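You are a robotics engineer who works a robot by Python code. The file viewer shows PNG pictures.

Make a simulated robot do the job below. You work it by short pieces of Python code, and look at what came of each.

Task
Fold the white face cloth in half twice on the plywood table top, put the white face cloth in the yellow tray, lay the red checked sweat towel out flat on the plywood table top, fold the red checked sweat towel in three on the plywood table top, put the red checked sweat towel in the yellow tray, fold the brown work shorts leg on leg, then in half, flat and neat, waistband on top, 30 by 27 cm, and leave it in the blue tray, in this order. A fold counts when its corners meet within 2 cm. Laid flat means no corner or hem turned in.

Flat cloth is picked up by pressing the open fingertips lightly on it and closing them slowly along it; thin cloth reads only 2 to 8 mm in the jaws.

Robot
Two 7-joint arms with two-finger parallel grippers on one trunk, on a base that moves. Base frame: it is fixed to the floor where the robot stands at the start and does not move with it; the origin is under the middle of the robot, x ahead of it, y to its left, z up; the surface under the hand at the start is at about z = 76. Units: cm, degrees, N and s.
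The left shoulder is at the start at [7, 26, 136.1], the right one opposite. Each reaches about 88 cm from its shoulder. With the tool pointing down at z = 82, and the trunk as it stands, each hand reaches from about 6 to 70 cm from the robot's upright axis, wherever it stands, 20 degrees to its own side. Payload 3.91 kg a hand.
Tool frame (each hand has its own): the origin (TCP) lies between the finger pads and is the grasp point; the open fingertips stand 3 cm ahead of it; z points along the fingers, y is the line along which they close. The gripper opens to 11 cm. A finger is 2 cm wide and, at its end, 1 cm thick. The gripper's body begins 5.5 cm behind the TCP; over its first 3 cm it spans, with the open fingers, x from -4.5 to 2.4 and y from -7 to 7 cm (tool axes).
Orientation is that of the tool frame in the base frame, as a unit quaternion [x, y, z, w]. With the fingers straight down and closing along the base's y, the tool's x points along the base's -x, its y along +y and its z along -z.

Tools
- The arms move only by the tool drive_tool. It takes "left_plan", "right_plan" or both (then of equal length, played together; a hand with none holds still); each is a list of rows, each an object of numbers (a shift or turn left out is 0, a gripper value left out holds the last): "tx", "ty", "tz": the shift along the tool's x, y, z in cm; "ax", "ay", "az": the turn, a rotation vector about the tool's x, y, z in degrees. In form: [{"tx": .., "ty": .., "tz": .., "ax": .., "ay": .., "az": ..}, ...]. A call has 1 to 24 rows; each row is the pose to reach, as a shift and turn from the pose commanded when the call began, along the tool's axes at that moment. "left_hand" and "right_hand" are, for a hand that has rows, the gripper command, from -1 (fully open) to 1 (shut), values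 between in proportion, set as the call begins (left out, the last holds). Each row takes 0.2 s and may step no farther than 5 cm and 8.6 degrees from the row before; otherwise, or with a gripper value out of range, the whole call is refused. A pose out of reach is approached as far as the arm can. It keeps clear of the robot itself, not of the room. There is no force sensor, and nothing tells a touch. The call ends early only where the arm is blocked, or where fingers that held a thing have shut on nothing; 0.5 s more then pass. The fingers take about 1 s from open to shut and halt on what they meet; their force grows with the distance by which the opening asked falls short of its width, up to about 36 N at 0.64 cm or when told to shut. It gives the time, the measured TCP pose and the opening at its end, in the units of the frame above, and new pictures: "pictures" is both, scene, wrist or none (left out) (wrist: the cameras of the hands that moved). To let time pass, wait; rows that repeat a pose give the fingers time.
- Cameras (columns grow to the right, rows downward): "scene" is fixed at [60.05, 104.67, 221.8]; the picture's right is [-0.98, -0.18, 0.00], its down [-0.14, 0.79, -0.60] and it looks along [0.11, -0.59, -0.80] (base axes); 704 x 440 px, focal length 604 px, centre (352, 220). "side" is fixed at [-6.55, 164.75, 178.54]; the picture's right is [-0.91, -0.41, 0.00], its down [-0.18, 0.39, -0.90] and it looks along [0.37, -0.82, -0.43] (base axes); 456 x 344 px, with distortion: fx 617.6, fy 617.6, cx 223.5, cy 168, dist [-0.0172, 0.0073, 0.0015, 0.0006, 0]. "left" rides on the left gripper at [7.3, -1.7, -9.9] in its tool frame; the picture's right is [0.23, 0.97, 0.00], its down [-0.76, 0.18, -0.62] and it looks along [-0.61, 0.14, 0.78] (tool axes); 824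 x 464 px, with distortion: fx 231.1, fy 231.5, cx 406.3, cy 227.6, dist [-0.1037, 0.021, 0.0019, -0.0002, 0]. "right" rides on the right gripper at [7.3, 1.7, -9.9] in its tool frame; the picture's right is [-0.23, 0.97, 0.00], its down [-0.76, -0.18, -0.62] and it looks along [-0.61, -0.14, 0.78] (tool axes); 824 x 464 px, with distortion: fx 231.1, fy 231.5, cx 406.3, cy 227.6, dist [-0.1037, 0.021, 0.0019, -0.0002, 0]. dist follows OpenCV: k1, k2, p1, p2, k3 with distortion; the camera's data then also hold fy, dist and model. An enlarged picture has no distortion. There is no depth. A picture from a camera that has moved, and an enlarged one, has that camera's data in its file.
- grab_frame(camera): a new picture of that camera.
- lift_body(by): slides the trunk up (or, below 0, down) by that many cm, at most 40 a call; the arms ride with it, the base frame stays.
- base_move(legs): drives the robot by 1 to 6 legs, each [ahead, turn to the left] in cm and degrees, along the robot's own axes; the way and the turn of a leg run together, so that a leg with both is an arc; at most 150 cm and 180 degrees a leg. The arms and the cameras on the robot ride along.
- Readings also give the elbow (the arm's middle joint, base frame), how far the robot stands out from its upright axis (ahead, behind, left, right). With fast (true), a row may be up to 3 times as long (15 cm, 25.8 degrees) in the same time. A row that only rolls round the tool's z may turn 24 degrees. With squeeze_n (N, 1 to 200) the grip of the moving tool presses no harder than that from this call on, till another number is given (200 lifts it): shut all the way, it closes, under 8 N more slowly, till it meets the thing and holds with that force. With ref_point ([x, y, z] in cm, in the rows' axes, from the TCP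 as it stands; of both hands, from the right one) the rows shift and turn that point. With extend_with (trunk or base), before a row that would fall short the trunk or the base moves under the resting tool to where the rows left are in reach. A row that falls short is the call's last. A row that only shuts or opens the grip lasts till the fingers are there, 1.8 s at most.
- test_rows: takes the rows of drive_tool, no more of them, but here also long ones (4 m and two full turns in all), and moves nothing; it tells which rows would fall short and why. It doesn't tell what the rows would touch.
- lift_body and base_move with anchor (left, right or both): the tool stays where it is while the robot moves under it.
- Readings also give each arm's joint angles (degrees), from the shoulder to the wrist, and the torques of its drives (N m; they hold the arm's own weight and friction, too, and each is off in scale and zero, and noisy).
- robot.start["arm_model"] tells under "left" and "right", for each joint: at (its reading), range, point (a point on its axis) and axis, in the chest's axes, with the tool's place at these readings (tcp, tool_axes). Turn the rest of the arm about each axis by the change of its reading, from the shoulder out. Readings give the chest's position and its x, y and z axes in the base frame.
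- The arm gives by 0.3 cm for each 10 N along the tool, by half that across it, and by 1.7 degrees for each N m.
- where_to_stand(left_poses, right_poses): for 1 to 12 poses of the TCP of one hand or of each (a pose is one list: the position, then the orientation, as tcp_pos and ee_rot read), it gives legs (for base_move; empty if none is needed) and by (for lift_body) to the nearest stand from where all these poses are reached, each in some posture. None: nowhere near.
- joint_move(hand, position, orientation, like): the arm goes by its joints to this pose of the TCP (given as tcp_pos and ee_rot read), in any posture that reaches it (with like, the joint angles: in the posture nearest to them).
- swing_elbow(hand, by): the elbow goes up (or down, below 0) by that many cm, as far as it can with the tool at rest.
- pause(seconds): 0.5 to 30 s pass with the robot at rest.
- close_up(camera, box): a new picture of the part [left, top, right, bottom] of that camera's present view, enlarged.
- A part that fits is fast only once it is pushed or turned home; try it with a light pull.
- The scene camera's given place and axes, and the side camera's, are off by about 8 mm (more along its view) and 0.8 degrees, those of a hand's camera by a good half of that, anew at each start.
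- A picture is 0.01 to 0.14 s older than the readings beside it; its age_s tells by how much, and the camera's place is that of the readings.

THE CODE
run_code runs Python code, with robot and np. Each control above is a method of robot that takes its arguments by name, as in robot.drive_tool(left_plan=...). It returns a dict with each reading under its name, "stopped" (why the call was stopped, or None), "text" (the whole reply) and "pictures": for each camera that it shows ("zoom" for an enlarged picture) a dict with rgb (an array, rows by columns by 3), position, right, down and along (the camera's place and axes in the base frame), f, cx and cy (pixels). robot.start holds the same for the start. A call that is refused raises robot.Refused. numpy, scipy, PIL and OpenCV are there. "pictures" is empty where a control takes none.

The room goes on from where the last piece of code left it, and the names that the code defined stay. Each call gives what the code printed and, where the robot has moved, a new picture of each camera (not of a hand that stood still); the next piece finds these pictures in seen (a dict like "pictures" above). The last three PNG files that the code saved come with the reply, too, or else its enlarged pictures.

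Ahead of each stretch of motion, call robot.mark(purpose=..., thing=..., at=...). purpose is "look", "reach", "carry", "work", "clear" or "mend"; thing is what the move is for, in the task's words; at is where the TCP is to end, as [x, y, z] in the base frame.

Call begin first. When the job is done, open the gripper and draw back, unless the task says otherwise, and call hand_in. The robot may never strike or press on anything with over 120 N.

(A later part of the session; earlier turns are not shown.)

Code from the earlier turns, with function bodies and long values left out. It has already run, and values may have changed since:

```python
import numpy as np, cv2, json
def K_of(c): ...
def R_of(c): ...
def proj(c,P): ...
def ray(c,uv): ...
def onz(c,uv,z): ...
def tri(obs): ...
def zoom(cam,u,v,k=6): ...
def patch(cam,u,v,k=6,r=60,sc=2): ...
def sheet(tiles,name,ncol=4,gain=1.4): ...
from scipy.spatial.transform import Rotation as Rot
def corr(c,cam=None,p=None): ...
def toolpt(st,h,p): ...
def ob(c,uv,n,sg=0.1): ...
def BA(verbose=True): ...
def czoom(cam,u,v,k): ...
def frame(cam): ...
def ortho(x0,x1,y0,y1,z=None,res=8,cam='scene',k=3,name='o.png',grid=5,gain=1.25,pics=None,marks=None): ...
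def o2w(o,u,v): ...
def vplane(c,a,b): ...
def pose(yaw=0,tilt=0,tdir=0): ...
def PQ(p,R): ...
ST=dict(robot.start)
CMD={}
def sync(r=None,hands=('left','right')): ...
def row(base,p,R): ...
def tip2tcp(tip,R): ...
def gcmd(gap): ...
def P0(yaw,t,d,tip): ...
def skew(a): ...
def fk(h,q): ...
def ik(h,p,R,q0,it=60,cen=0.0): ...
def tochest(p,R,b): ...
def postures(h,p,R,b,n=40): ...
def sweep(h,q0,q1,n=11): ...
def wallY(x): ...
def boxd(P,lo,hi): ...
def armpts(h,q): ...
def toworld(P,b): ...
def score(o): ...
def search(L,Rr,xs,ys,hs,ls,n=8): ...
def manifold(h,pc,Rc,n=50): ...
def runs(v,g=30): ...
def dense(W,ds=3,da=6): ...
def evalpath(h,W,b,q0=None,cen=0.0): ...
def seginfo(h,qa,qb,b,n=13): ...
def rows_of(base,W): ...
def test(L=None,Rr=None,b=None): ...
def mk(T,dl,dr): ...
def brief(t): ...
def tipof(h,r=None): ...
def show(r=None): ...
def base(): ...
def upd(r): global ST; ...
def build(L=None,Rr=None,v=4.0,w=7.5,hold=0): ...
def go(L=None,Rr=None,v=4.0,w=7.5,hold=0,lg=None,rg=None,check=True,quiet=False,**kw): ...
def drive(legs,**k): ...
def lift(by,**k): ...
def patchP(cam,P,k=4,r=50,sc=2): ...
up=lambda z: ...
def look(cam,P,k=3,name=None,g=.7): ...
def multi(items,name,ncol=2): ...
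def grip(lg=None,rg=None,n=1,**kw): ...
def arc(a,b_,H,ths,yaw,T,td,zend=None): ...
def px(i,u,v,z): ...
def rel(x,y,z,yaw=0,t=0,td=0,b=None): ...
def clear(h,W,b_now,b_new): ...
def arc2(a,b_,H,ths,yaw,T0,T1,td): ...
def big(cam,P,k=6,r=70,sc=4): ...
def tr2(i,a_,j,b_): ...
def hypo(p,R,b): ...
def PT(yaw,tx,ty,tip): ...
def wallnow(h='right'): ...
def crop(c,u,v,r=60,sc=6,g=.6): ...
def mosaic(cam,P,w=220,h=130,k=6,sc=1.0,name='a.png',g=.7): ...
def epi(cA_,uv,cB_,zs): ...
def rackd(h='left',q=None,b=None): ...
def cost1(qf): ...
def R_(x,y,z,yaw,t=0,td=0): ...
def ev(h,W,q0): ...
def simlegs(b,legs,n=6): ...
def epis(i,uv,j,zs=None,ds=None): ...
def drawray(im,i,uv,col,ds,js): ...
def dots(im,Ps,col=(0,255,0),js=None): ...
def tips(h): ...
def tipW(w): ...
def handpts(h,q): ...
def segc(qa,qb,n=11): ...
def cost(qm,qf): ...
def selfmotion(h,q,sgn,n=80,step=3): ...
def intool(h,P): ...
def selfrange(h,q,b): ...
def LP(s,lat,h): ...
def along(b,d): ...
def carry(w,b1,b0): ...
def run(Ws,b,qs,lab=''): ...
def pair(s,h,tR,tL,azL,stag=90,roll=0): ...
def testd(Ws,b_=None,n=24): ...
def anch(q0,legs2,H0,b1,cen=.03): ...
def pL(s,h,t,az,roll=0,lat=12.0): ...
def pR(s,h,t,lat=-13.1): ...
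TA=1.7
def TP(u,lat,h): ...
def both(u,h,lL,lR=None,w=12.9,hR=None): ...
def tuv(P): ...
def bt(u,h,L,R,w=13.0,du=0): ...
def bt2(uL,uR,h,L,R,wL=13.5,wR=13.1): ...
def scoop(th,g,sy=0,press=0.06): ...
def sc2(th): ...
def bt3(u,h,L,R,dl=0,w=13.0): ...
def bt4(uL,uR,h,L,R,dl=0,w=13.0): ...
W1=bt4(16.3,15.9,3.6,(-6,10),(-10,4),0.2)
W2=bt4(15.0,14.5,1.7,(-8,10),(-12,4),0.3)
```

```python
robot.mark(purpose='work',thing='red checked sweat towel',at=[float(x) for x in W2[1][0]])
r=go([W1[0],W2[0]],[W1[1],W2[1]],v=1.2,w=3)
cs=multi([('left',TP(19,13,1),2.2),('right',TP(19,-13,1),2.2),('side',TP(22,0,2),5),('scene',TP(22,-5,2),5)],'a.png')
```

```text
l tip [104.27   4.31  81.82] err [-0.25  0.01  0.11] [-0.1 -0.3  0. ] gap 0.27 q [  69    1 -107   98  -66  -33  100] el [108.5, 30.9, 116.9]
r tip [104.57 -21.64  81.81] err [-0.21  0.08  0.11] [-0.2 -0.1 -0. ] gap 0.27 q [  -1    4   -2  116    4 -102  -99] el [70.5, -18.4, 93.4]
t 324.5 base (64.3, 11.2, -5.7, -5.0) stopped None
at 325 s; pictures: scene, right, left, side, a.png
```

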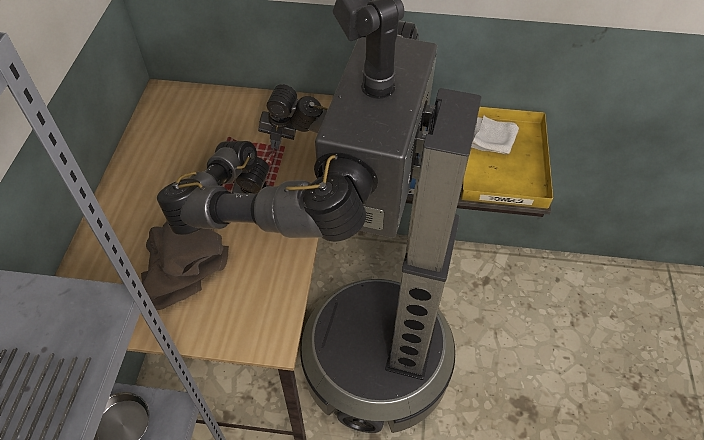

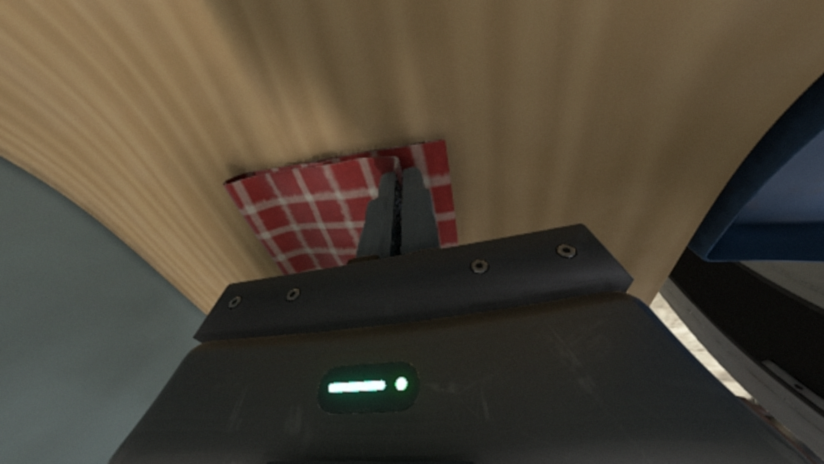

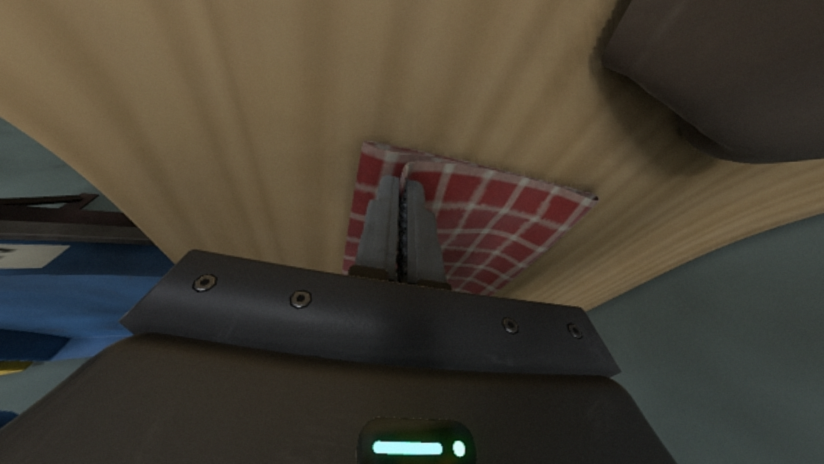

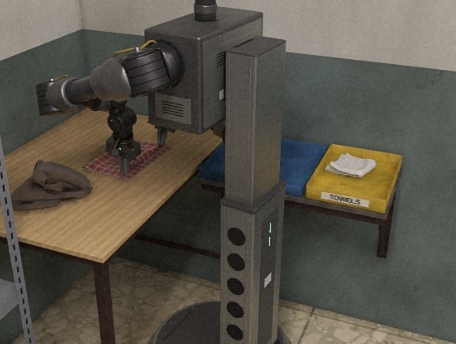

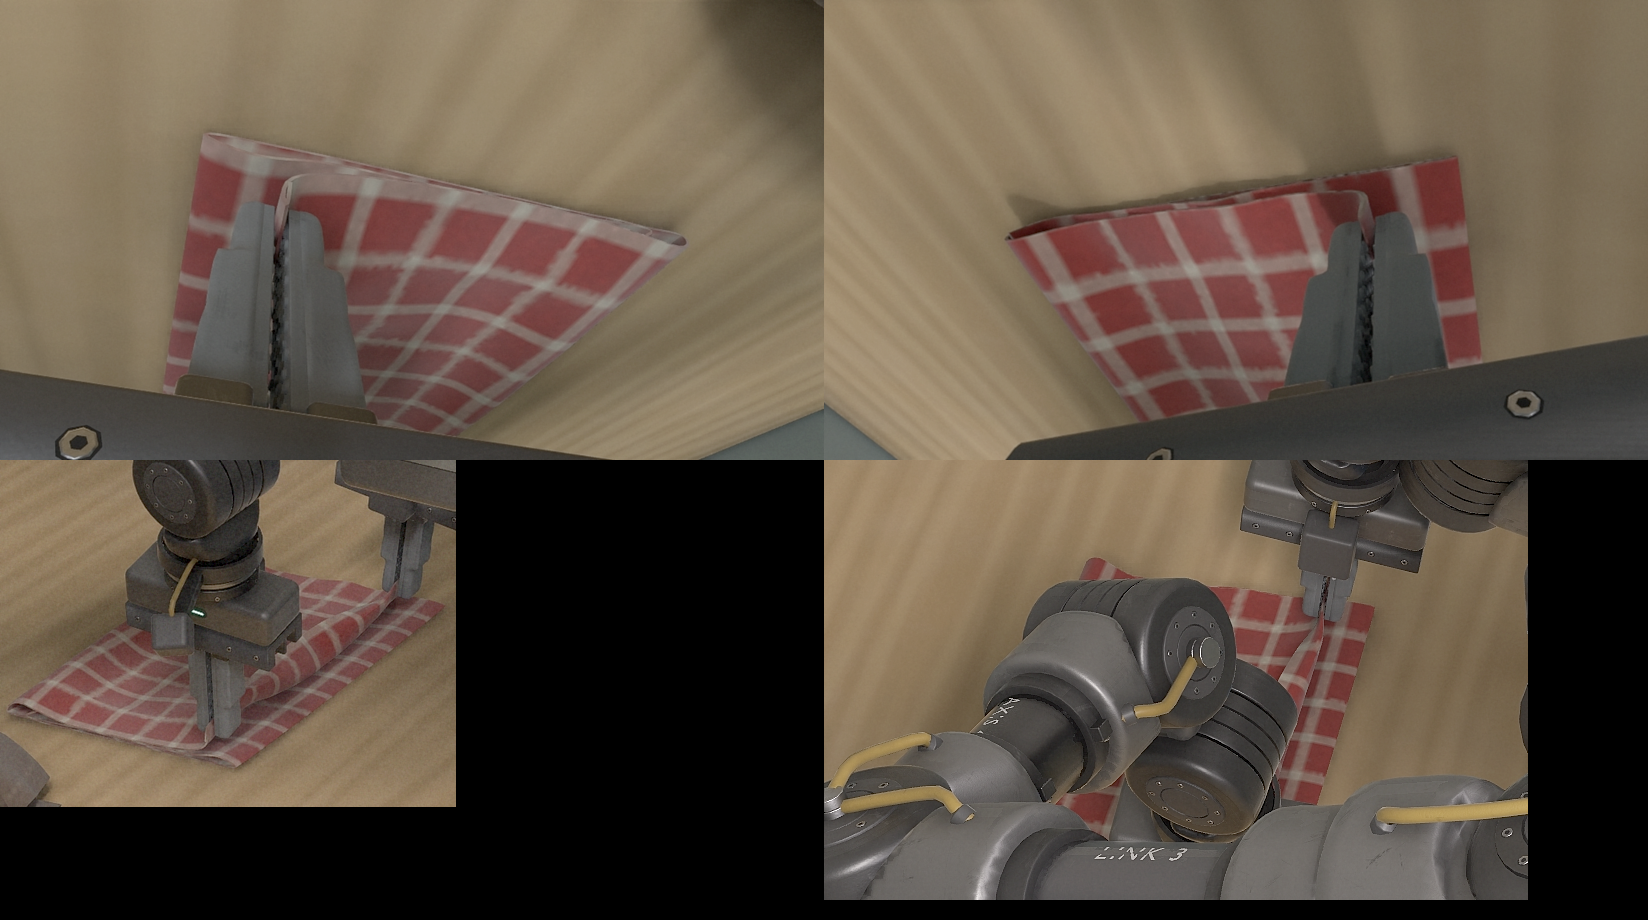

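```python
for i,uv in [(0,(204,133)),(1,(1457,157)),(0,(686,242)),(1,(1006,238))]:
    P=px(i,uv[0],uv[1],80.3); print(i,uv,np.round(tuv(P),2))
c=mosaic('side',TP(18,0,2),w=110,h=80,k=6,sc=1.8,name='a.png')
c2=mosaic('left',TP(17,5,1),w=200,h=150,k=6,sc=1,name='b.png')
```

```text
0 (204, 133) [12.18 15.49  0.3 ]
1 (1457, 157) [ 11.57 -14.69   0.3 ]
0 (686, 242) [32.13 14.37  0.3 ]
1 (1006, 238) [ 31.9  -14.57   0.3 ]
at 325 s; pictures: a.png, b.png
```

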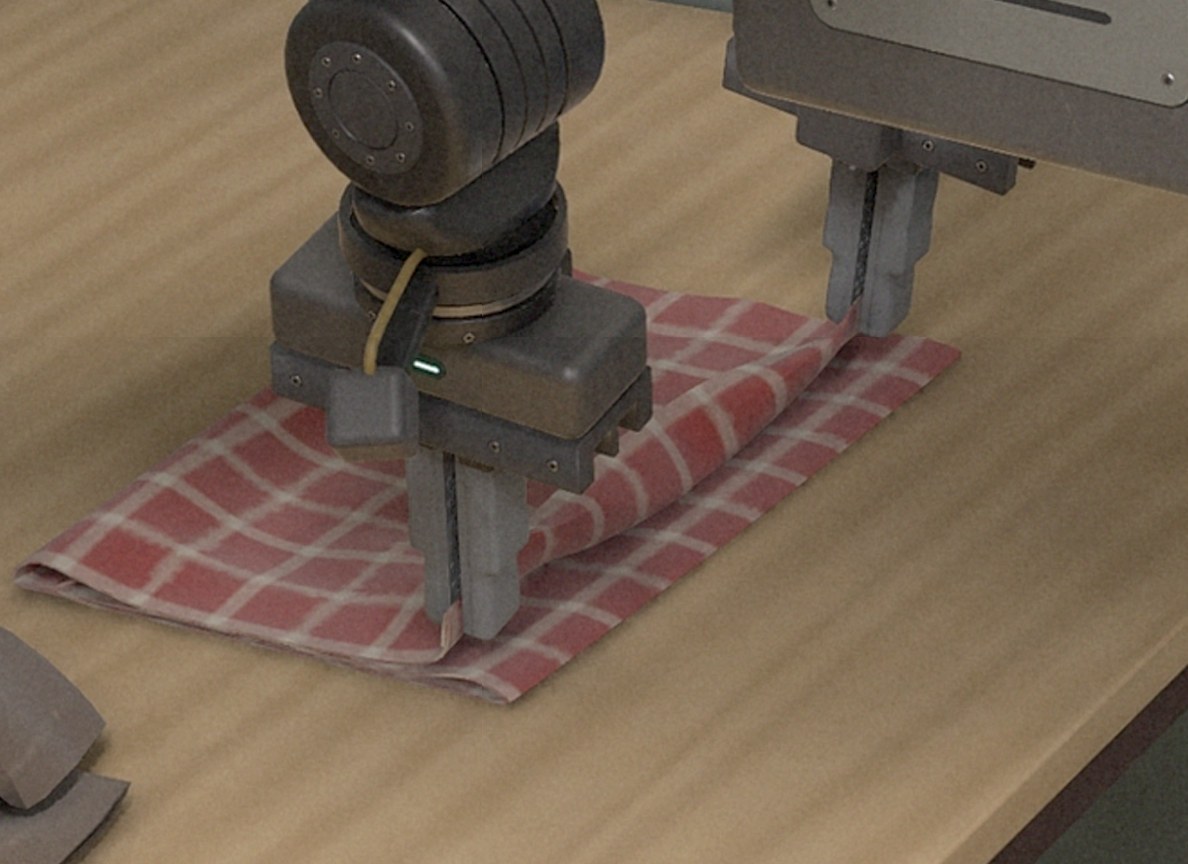

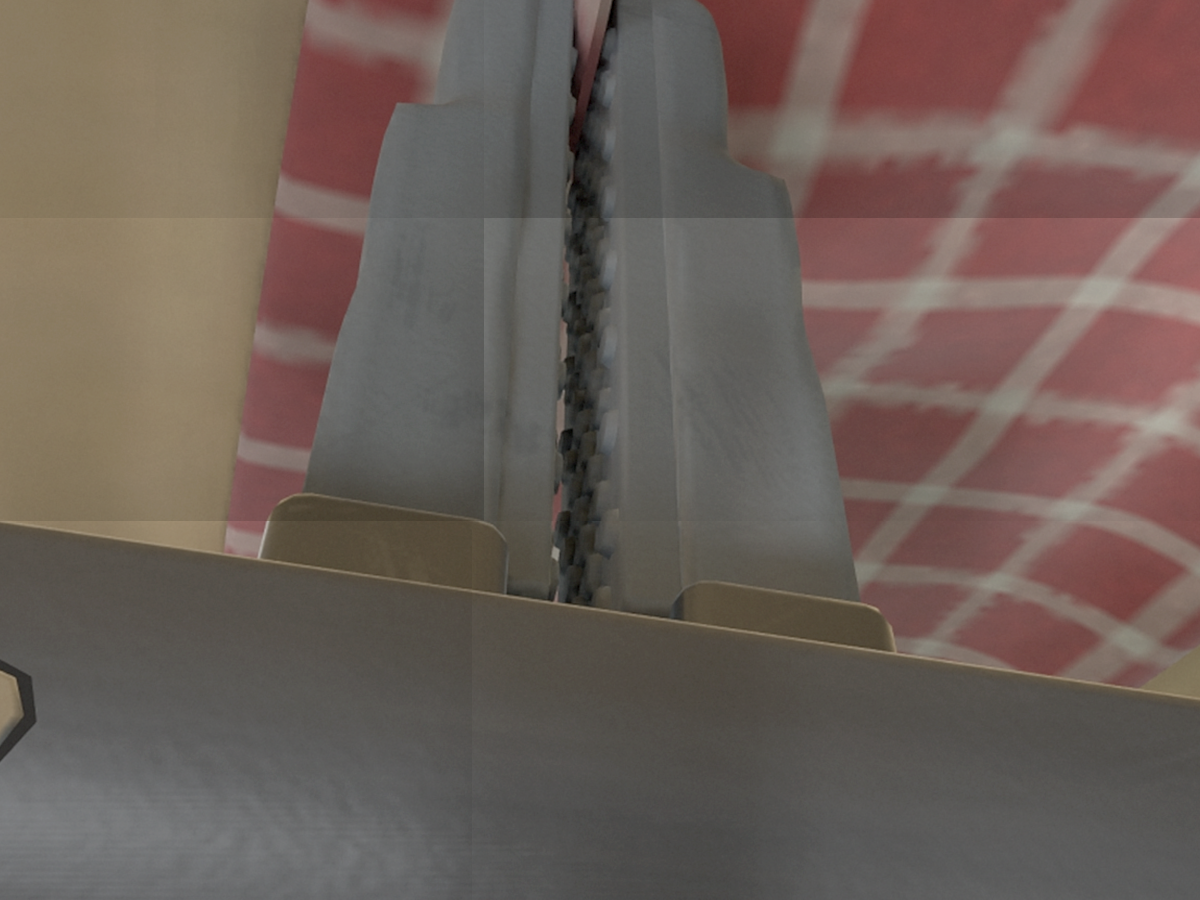

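```python
robot.mark(purpose='clear',thing='red checked sweat towel',at=[float(x) for x in W2[1][0]])
W3=bt4(14.4,13.9,1.7,(-8,10),(-12,4),0.3)
r=go([W3[0]],[W3[1]],v=0.25,w=3,lg=4.2,rg=4.2)
cs=multi([('left',TP(17,13,1),2.5),('right',TP(17,-13,1),2.5),('side',TP(20,0,2),6),('scene',TP(20,-5,2),5)],'a.png')
```

```text
l tip [103.7    4.3   81.83] err [-0.22  0.02  0.12] [-0.1 -0.3  0. ] gap 4.18 q [  69    1 -107   99  -66  -34  101] el [108.4, 30.7, 116.7]
r tip [103.97 -21.67  81.79] err [-0.21  0.06  0.09] [-0.2 -0.1 -0. ] gap 4.18 q [  -2    4   -2  117    4 -102  -99] el [69.9, -18.4, 93.3]
t 325.6 base (64.2, 11.2, -5.7, -5.0) stopped None
at 326 s; pictures: scene, right, left, side, a.png
```

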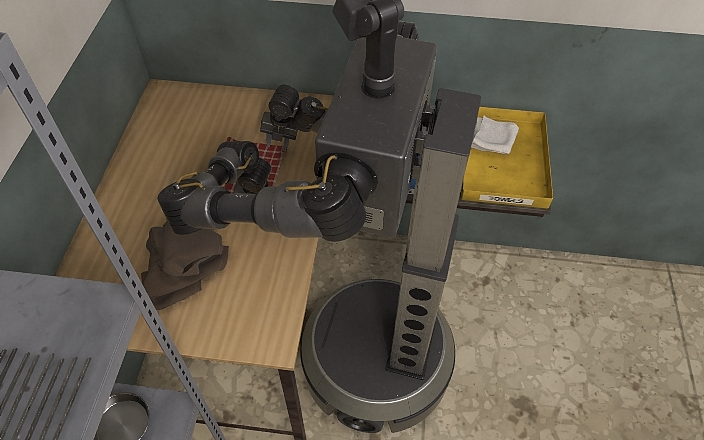

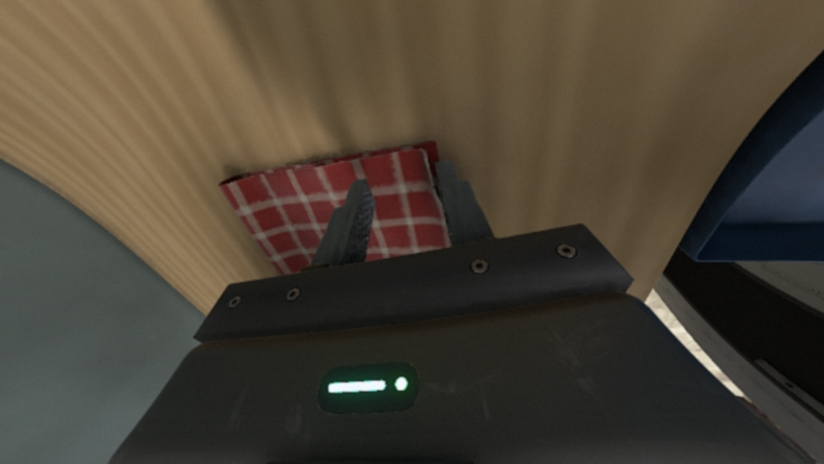

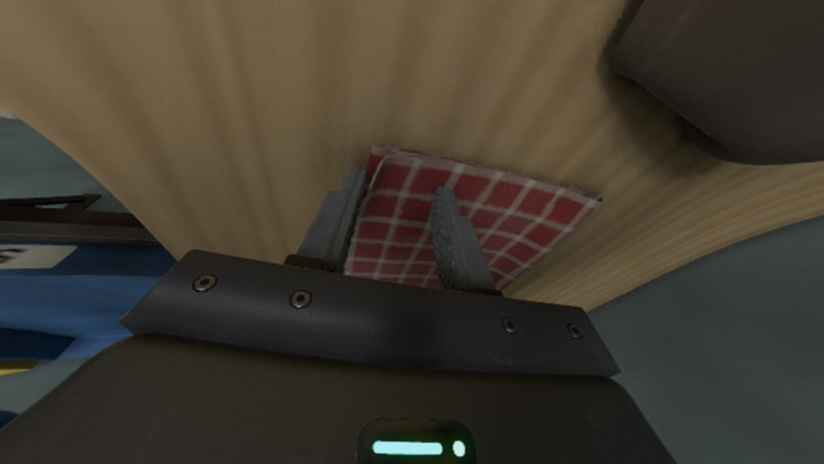

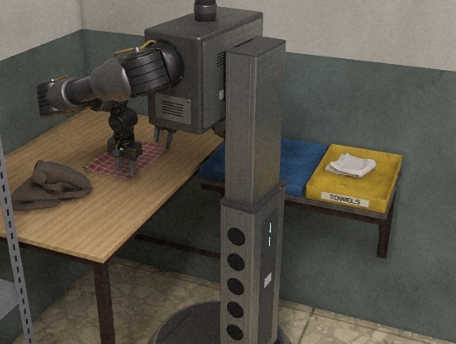

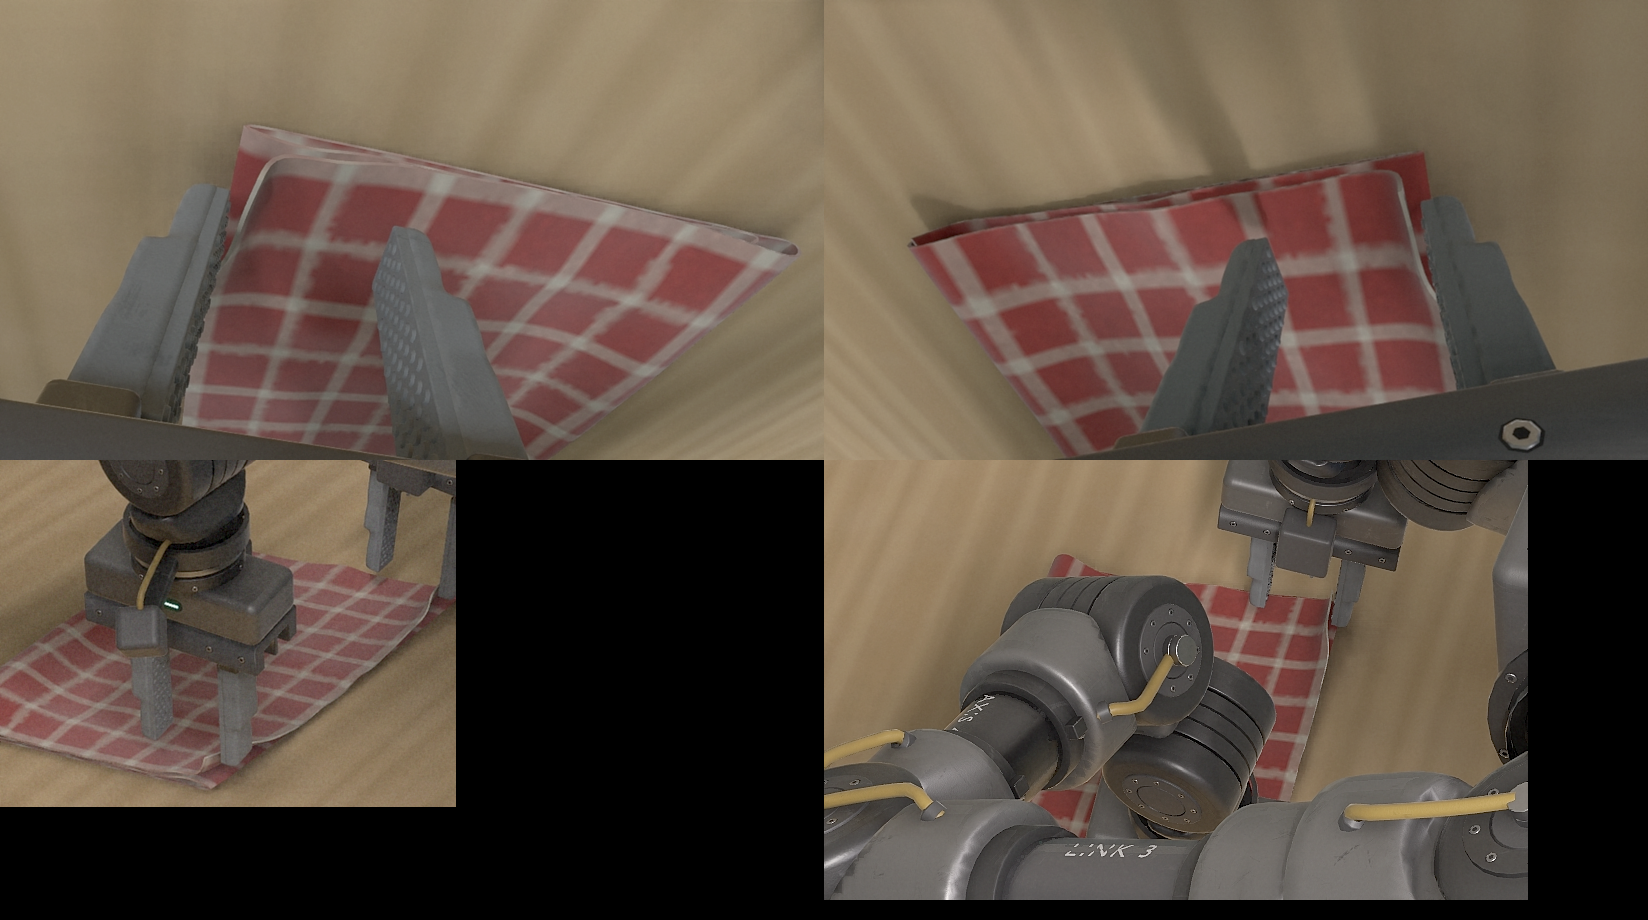

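```python
W4=bt4(13.9,13.4,3.2,(-8,10),(-12,4),0.3)
W5=bt4(13.6,13.2,8.0,(-4,9),(-8,4),0.3,w=11.0)
print(testd([W4,W5]))
robot.mark(purpose='clear',thing='red checked sweat towel',at=[float(x) for x in W5[1][0]])
r=go([W4[0],W5[0]],[W4[1],W5[1]],v=[1.0,2.0],w=4)
cs=multi([('left',TP(20,12,1),2.5),('right',TP(20,-12,1),2.5),('side',TP(21,0,2),6),('scene',TP(20,-5,2),5)],'a.png')
```

```text
right hand would fall short: row 3 (row 3: joint 6 at its end (1 is at the shoulder); short by 1.4 cm and 1.0 degrees; another posture of the arm reaches the last pose; with extend_with the robot looks for a place from which the rows are in reach)
NOT MOVED 5 right hand would fall short: row 5 (row 5: joint 6 at its end (1 is at the shoulder); short by 1.4 cm and 1.0 degrees; another posture of the arm reaches the last pose; with extend_with the robot looks for a place from which the rows are in reach)
Traceback (most recent call last):
  File "code173", line 6, in <module>
    r=go([W4[0],W5[0]],[W4[1],W5[1]],v=[1.0,2.0],w=4)
  File "code18", line 33, in go
    if 'short' in t: print('NOT MOVED',N,t); raise RuntimeError('short')
                                             ^^^^^^^^^^^^^^^^^^^^^^^^^^^
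RuntimeError: short
at 326 s; pictures: scene, side
```

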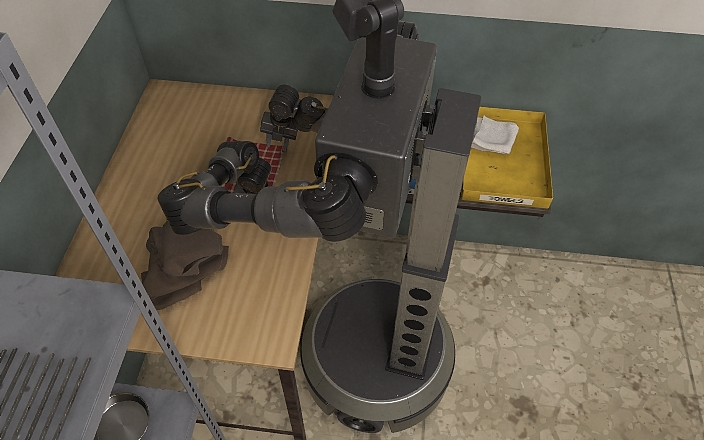

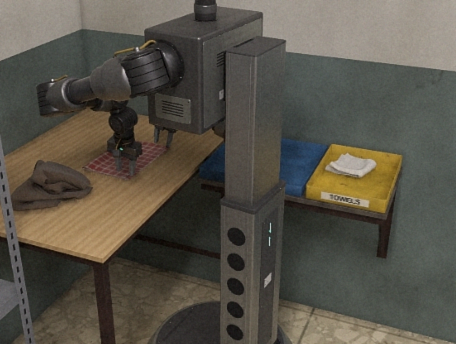

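```python
o=ortho(10,55,-58,-8,z=80.8,res=16,cam='side',k=4,name='a.png')
o=ortho(10,55,-58,-8,z=80.8,res=16,cam='scene',k=4,name='b.png')
c=mosaic('side',[32,-33,78],w=130,h=90,k=6,sc=1.4,name='c.png')
```

```text
at 326 s; pictures: a.png, b.png, c.png
```

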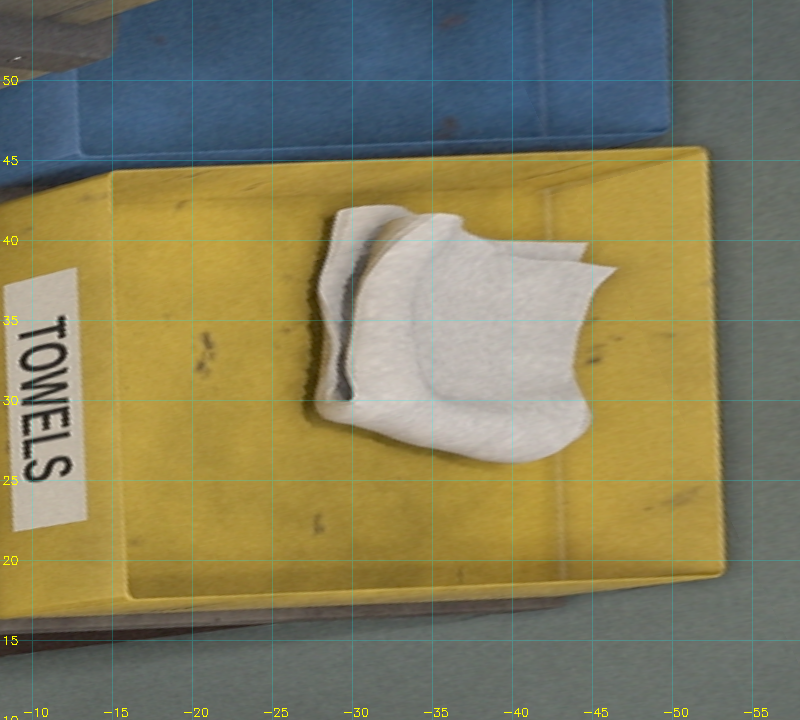

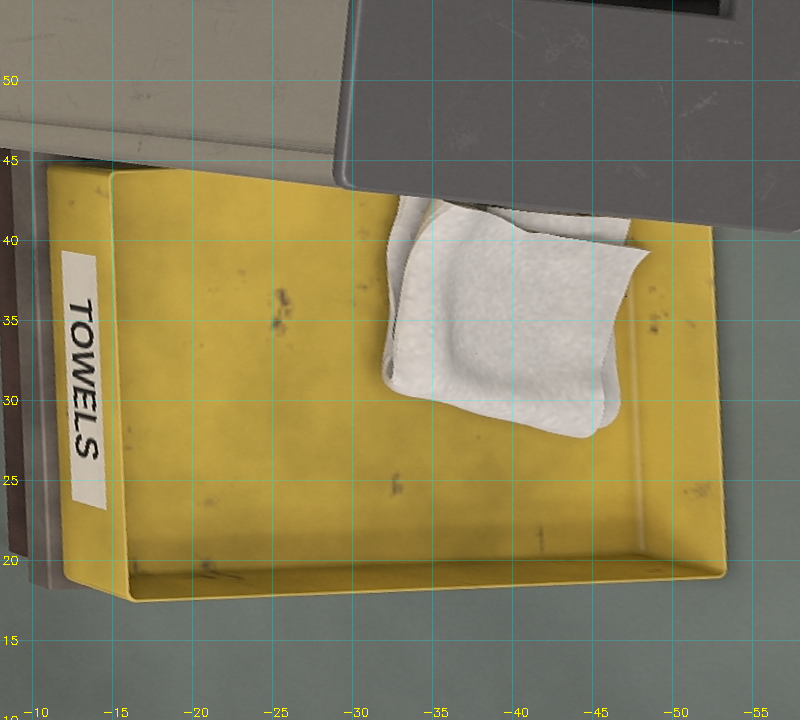

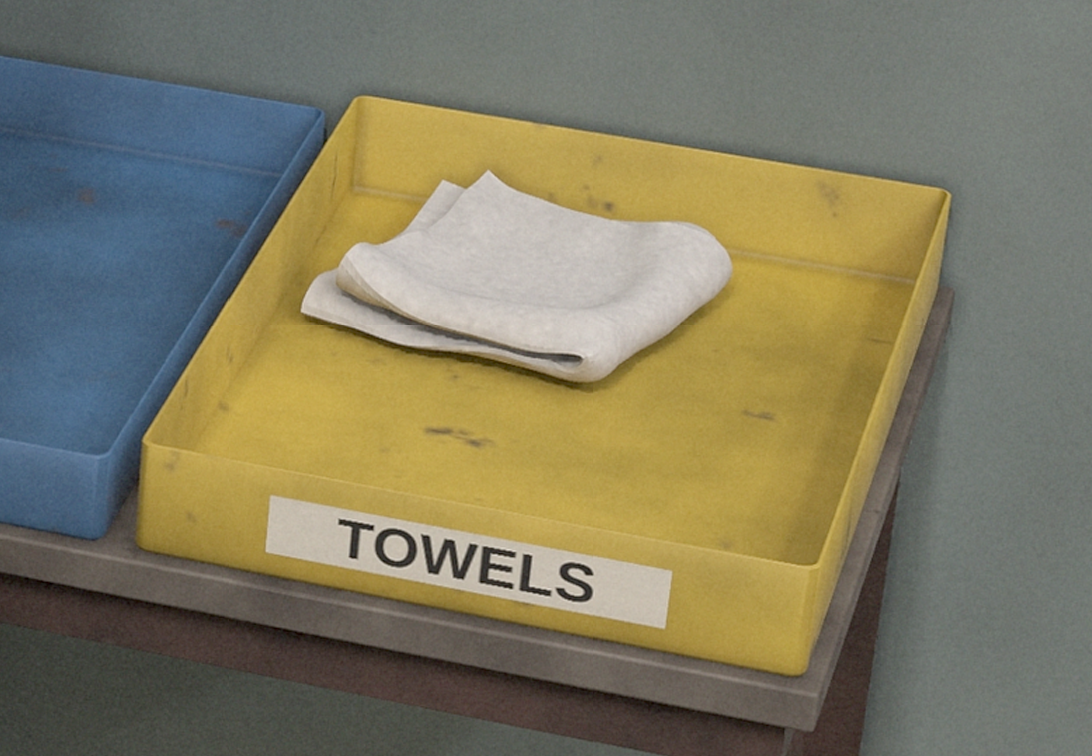

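```python
YA=2.3; Y0=np.array([31.7,-34.1,76.2])
def YP(a,b_,h): 
    c,s=np.cos(np.radians(YA)),np.sin(np.radians(YA)); return Y0+np.array([a*c-b_*s,a*s+b_*c,h])
def yt(a,h,L,R,bc=1.8,w=9.5,hR=None): return (PT(270+YA,*L,YP(a,bc+w,h)),PT(90+YA,*R,YP(a,bc-w,h if hR is None else hR)))
b0=base(); q0=[ST['left_joint angles'],ST['right_joint angles']]
for dl in (6,8):
    b1=(b0[0],b0[1],b0[2],b0[3]+dl)
    H1=tuple((CMD[h][0]+[0,0,dl],CMD[h][1]) for h in('left','right'))
    G=bt4(13.3,12.8,0.3,(0,5),(0,0),0.4,w=9.5)
    U=bt4(19,18.5,16,(-10,10),(-25,10),0.4,w=9.5)
    q1=run([H1,G],b1,q0,'down'); q2=run([G,U],b1,q1,'up')
```

```text
down l (0.0, 16, 53, 15) [  60   -7 -106   72  -64  -24   84] el [105.  25. 118.] rack 21.1
down r (0.0, 13, 30, 11) [   1    1   -3  100    5 -101  -99] el [ 72. -16.  99.] rack 
up l (0.0, 12, 53, 15) [  79   -2 -102   96  -72  -24  103] el [110.  28. 130.] rack 23.0
up r (0.0, 11, 26, 11) [   6   16  -22  125    2 -104  -75] el [ 74. -26. 101.] rack 
down l (0.0, 15, 53, 14) [  58   -8 -106   68  -62  -25   80] el [104.  25. 119.] rack 21.1
down r (0.0, 13, 30, 11) [  1   1  -3  97   5 -98 -99] el [ 72. -16. 101.] rack 
up l (0.0, 12, 53, 14) [  75   -2 -101   93  -72  -27  100] el [109.  28. 129.] rack 22.8
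up r (0.0, 15, 26, 11) [   5   18  -23  123    3 -100  -74] el [ 74. -26. 103.] rack
at 326 s; pictures: none, as the robot has not moved
```

```python
from scipy.optimize import least_squares
b1=(b0[0],b0[1],b0[2],b0[3]+8)
U1=bt4(20,19.5,11,(-5,8),(-15,6),0.4,w=9.5)
U2=bt4(25,24.5,22,(-15,10),(-28,10),0.4,w=9.5)
q2=run([G,U1,U2],b1,q1,'up')
for B in [(0,0,-25),(-4,2,-25),(0,5,-32),(4,8,-38),(-6,-4,-18),(6,14,-45)]:
  for lz in (3,):
    bb=B+(lz,)
    C=tuple(carry(w,b1,bb) for w in U2)
    S=yt(17,23,(-18,18),(-28,18))
    S2=yt(12,15,(-15,15),(-22,18))
    M=yt(1,12,(-15,15),(-20,15))
    E=yt(-7.5,2.2,(-15,12),(-15,12))
    print(B,[np.round(tipW(c),0) for c in C])
    run([C,S,S2,M,E],bb,q2,'  ')
```

```text
up l (0.0, 12, 53, 14) [  85   -1 -101   92  -71  -22   99] el [111.  29. 135.] rack 22.3
up r (0.0, 10, 28, 11) [  15   13  -21  120    3 -105  -79] el [ 80. -24. 104.] rack 
(0, 0, -25) [array([ 44., -26., 102.]), array([ 38., -44., 102.])]
   l (0.0, 9, 30, 9) [  41  -12 -104   75  -61  -63  103] el [ 34.   1. 111.] rack 72.6
   r (0.0, 10, 13, 13) [-10  17 -15 104 -11 -73 -86] el [-12. -35. 103.] rack 
(-4, 2, -25) [array([ 40., -24., 102.]), array([ 34., -42., 102.])]
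   l (0.0, 12, 32, 10) [  43  -11 -101   71  -56  -59   94] el [ 31.   3. 112.] rack 74.4
   r (0.0, 10, 14, 13) [ -3  15 -13  97 -15 -73 -86] el [-12. -33. 102.] rack 
(0, 5, -32) [array([ 41., -26., 102.]), array([ 32., -43., 102.])]
   l (0.0, 9, 30, 9) [  43  -14 -101   68  -60  -60  104] el [ 34.   1. 112.] rack 72.4
   r (0.0, 10, 14, 12) [ -1  14 -11  95 -21 -72 -89] el [-10. -29. 102.] rack 
(4, 8, -38) [array([ 41., -27., 102.]), array([ 31., -43., 102.])]
   l (0.0, 6, 29, 9) [  42  -17 -101   63  -62  -61  111] el [ 35.  -1. 113.] rack 72.3
   r (0.0, 10, 14, 11) [  0  13  -8  93 -28 -70 -93] el [ -9. -25. 102.] rack 
(-6, -4, -18) [array([ 41., -25., 102.]), array([ 37., -43., 102.])]
   l (0.0, 14, 31, 11) [  43   -6 -102   78  -55  -60   89] el [ 30.   4. 112.] rack 76.2
   r (0.0, 10, 12, 14) [ -6  20 -23 102  -5 -76 -78] el [-12. -42. 103.] rack 
(6, 14, -45) [array([ 39., -26., 102.]), array([ 27., -40., 102.])]
   l (0.0, 2, 31, 9) [ 43 -21 -97  51 -57 -58 106] el [ 34.  -0. 114.] rack 72.5
   r (0.0, 10, 14, 11) [ 11  14  -9  81 -36 -66 -92] el [ -7. -22. 103.] rack
at 326 s; pictures: none, as the robot has not moved
```

```python
U1=bt4(22,21.5,12,(-8,8),(-15,6),0.4,w=9.5)
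U2=bt4(30,29.5,21.5,(-22,12),(-28,12),0.4,w=9.5)
q2=run([G,U1,U2],b1,q1,'up')
def solve_legs(b,B,t1):
    def f(p):
        legs=[[p[0],t1],[p[1],B[2]-b[2]-t1]]; e=simlegs(b,legs,20)[-1]; return [e[0]-B[0],e[1]-B[1]]
    s=least_squares(f,[-30,-30]); return [[round(float(s.x[0]),1),t1],[round(float(s.x[1]),1),round(B[2]-b[2]-t1,1)]]
def colclear(b,legs):
    m=99
    for x,y,h,_ in simlegs(b,legs,12):
        for px_,py_ in[(-20,-9),(-6,-9)]:
            w=Rot.from_euler('z',h,degrees=True).apply([px_,py_,0])+[x,y,0]
            if w[0]>10: m=min(m,w[1]-(-14.6+(w[0]-15)*0.04))
    return round(m,1)
for B in [(-2,3,-24),(0,4,-27),(-3,6,-28)]:
    bb=B+(3,)
    C=tuple(carry(w,b1,bb) for w in U2)
    S2=yt(15,16,(-20,15),(-26,16))
    M=yt(1,12,(-15,15),(-20,15))
    E=yt(-7.5,2.2,(-15,12),(-15,12))
    print(B,[np.round(tipW(c),0) for c in C])
    run([C,S2,M,E],bb,q2,'  ')
    for t1 in(15,20,25,30):
        lg_=solve_legs(b1,B,t1); print('    ',lg_,colclear(b1,lg_))
```

```text
up l (0.0, 14, 53, 14) [ 82   1 -99  87 -68 -30  89] el [111.  30. 133.] rack 21.0
up r (0.0, 13, 27, 11) [  22   13  -24  110    3 -102  -77] el [ 84. -24. 106.] rack 
(-2, 3, -24) [array([ 48., -24., 102.]), array([ 42., -42., 101.])]
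   l (0.0, 9, 33, 9) [  41  -14 -100   68  -55  -61   91] el [ 31.   3. 112.] rack 75.0
   r (0.0, 13, 14, 13) [ -7  14  -7 100 -16 -73 -89] el [-11. -31. 102.] rack 
     [[-104.7, 15], [39.0, -33.3]] 16.7
     [[-87.0, 20], [20.6, -38.3]] 16.4
     [[-69.1, 25], [2.0, -43.3]] 13.7
     [[-51.1, 30], [-16.9, -48.3]] 6.8
(0, 4, -27) [array([ 48., -25., 102.]), array([ 41., -43., 102.])]
   l (0.0, 8, 31, 9) [  41  -15 -101   67  -57  -62   97] el [ 33.   2. 112.] rack 74.3
   r (0.0, 13, 14, 13) [ -7  14  -6 100 -19 -72 -90] el [-11. -29. 102.] rack 
     [[-92.2, 15], [28.5, -36.3]] 16.6
     [[-77.5, 20], [13.1, -41.3]] 16.2
     [[-62.7, 25], [-2.5, -46.3]] 12.7
     [[-47.7, 30], [-18.3, -51.3]] 7.0
(-3, 6, -28) [array([ 45., -24., 102.]), array([ 37., -42., 102.])]
   l (0.0, 9, 32, 9) [ 42 -14 -98  63 -54 -59  90] el [ 31.   4. 112.] rack 76.0
   r (0.0, 13, 14, 13) [  0  14  -7  93 -22 -72 -88] el [-10. -29. 102.] rack 
     [[-83.2, 15], [16.2, -37.3]] 16.5
     [[-68.5, 20], [0.8, -42.3]] 15.4
     [[-53.6, 25], [-14.9, -47.3]] 10.6
     [[-38.5, 30], [-30.7, -52.3]] 3.3
at 326 s; pictures: none, as the robot has not moved
```

```python
robot.mark(purpose='clear',thing='red checked sweat towel',at=[float(x) for x in CMD['right'][0]+[0,0,8]])
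r=lift(8)
cs=multi([('left',TP(21,10,1),2.5),('right',TP(21,-10,1),2.5),('side',TP(21,0,2),6),('scene',TP(20,-5,2),5)],'a.png')
```

```text
l tip [103.71   4.29  89.75] err [0. 0. 0.] [0. 0. 0.] gap 4.18 q [  69    1 -107   99  -66  -33  101] el [108.5, 30.7, 124.7]
r tip [103.98 -21.71  89.79] err [0. 0. 0.] [0. 0. 0.] gap 4.18 q [  -2    4   -2  117    4 -102  -99] el [69.9, -18.3, 101.29]
t 327.2 base (64.3, 11.2, -5.7, 3.0) stopped None
at 327 s; pictures: scene, right, left, side, a.png
```

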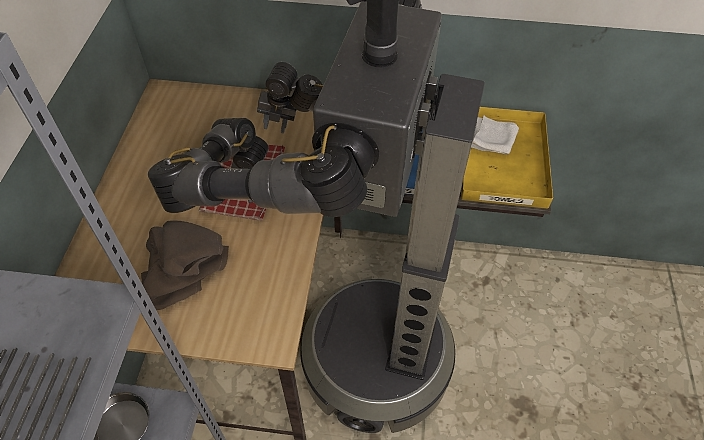

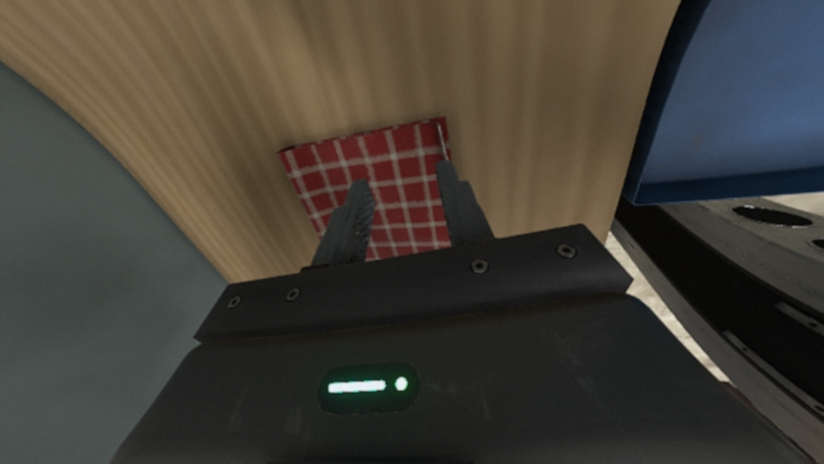

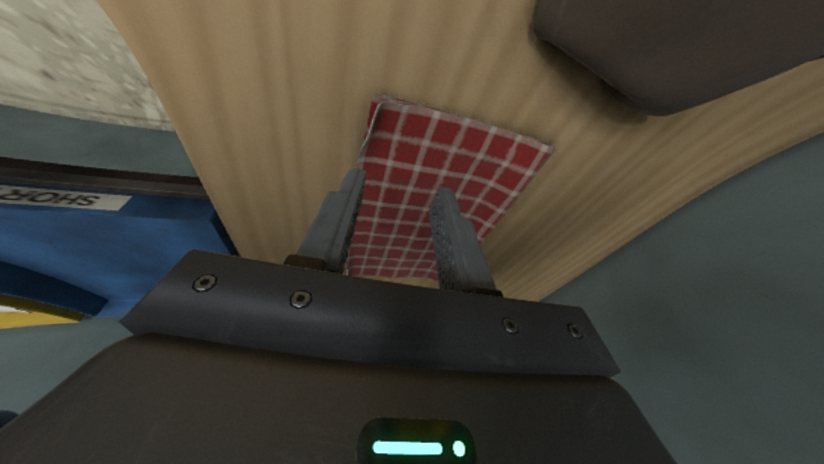

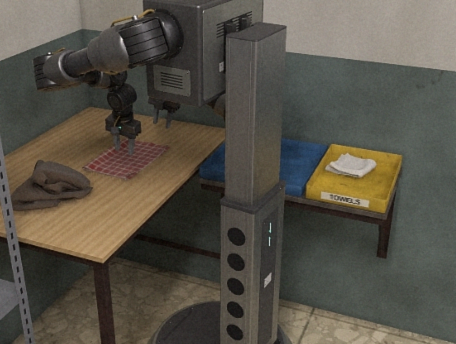

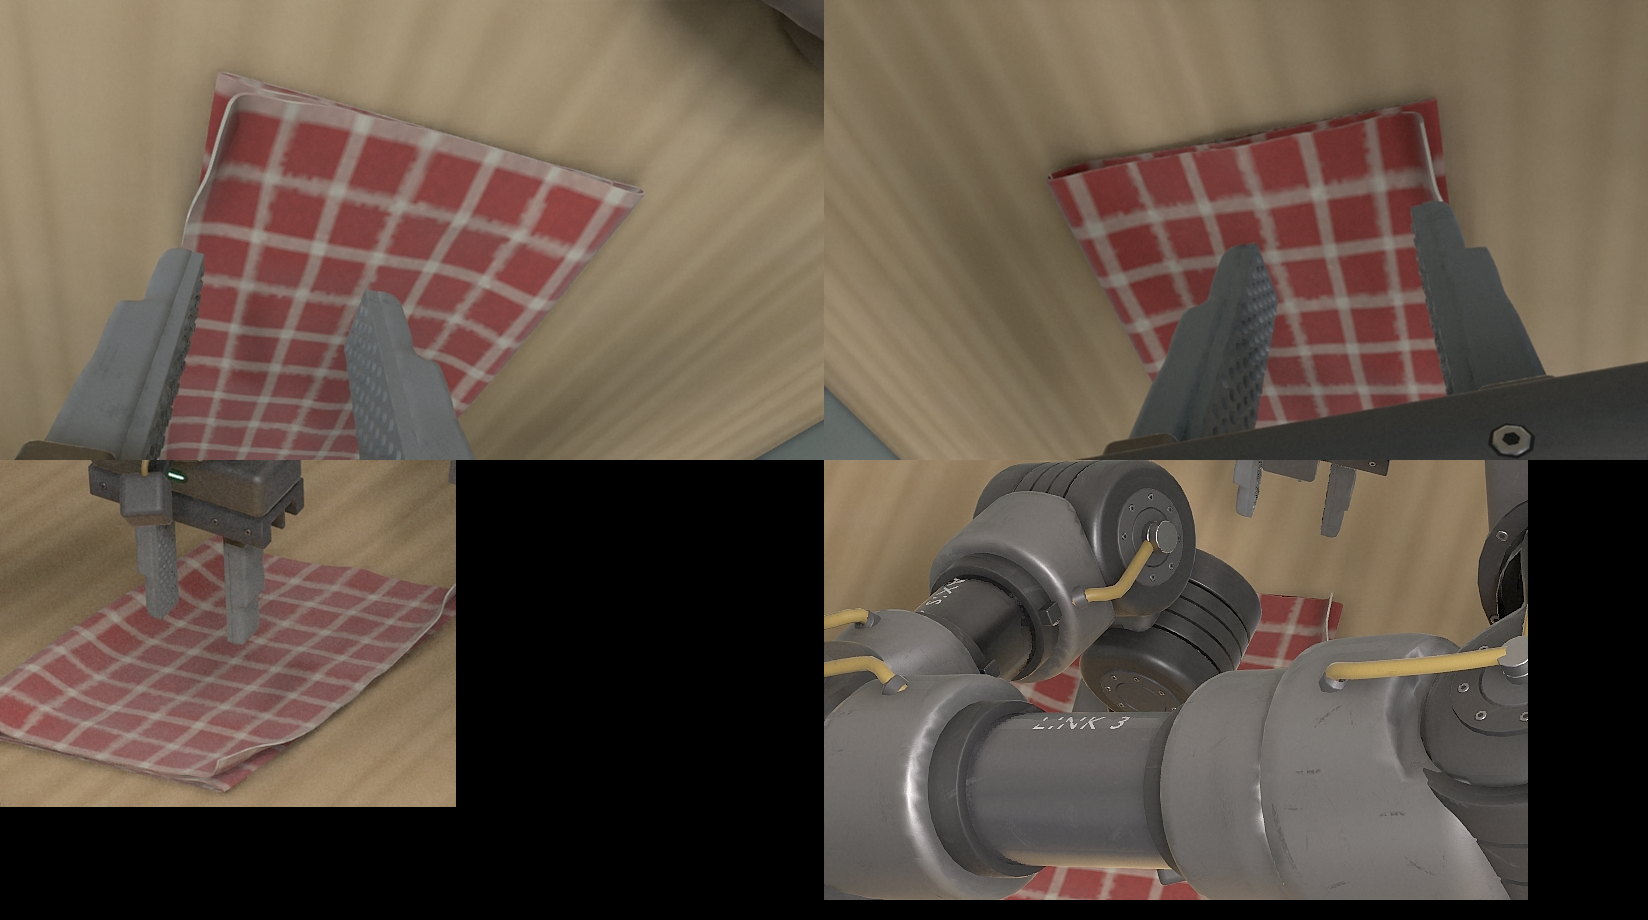

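```python
cs=multi([('left',TP(13,14.5,1),6),('side',TP(13,14.5,1),14),('right',TP(12.5,-14.5,1),6),('scene',TP(12.5,-14.5,1),14),('left',TP(30,14.5,0.5),6),('side',TP(30,14.5,0.5),14)],'a.png')
```

```text
at 327 s; pictures: a.png
```

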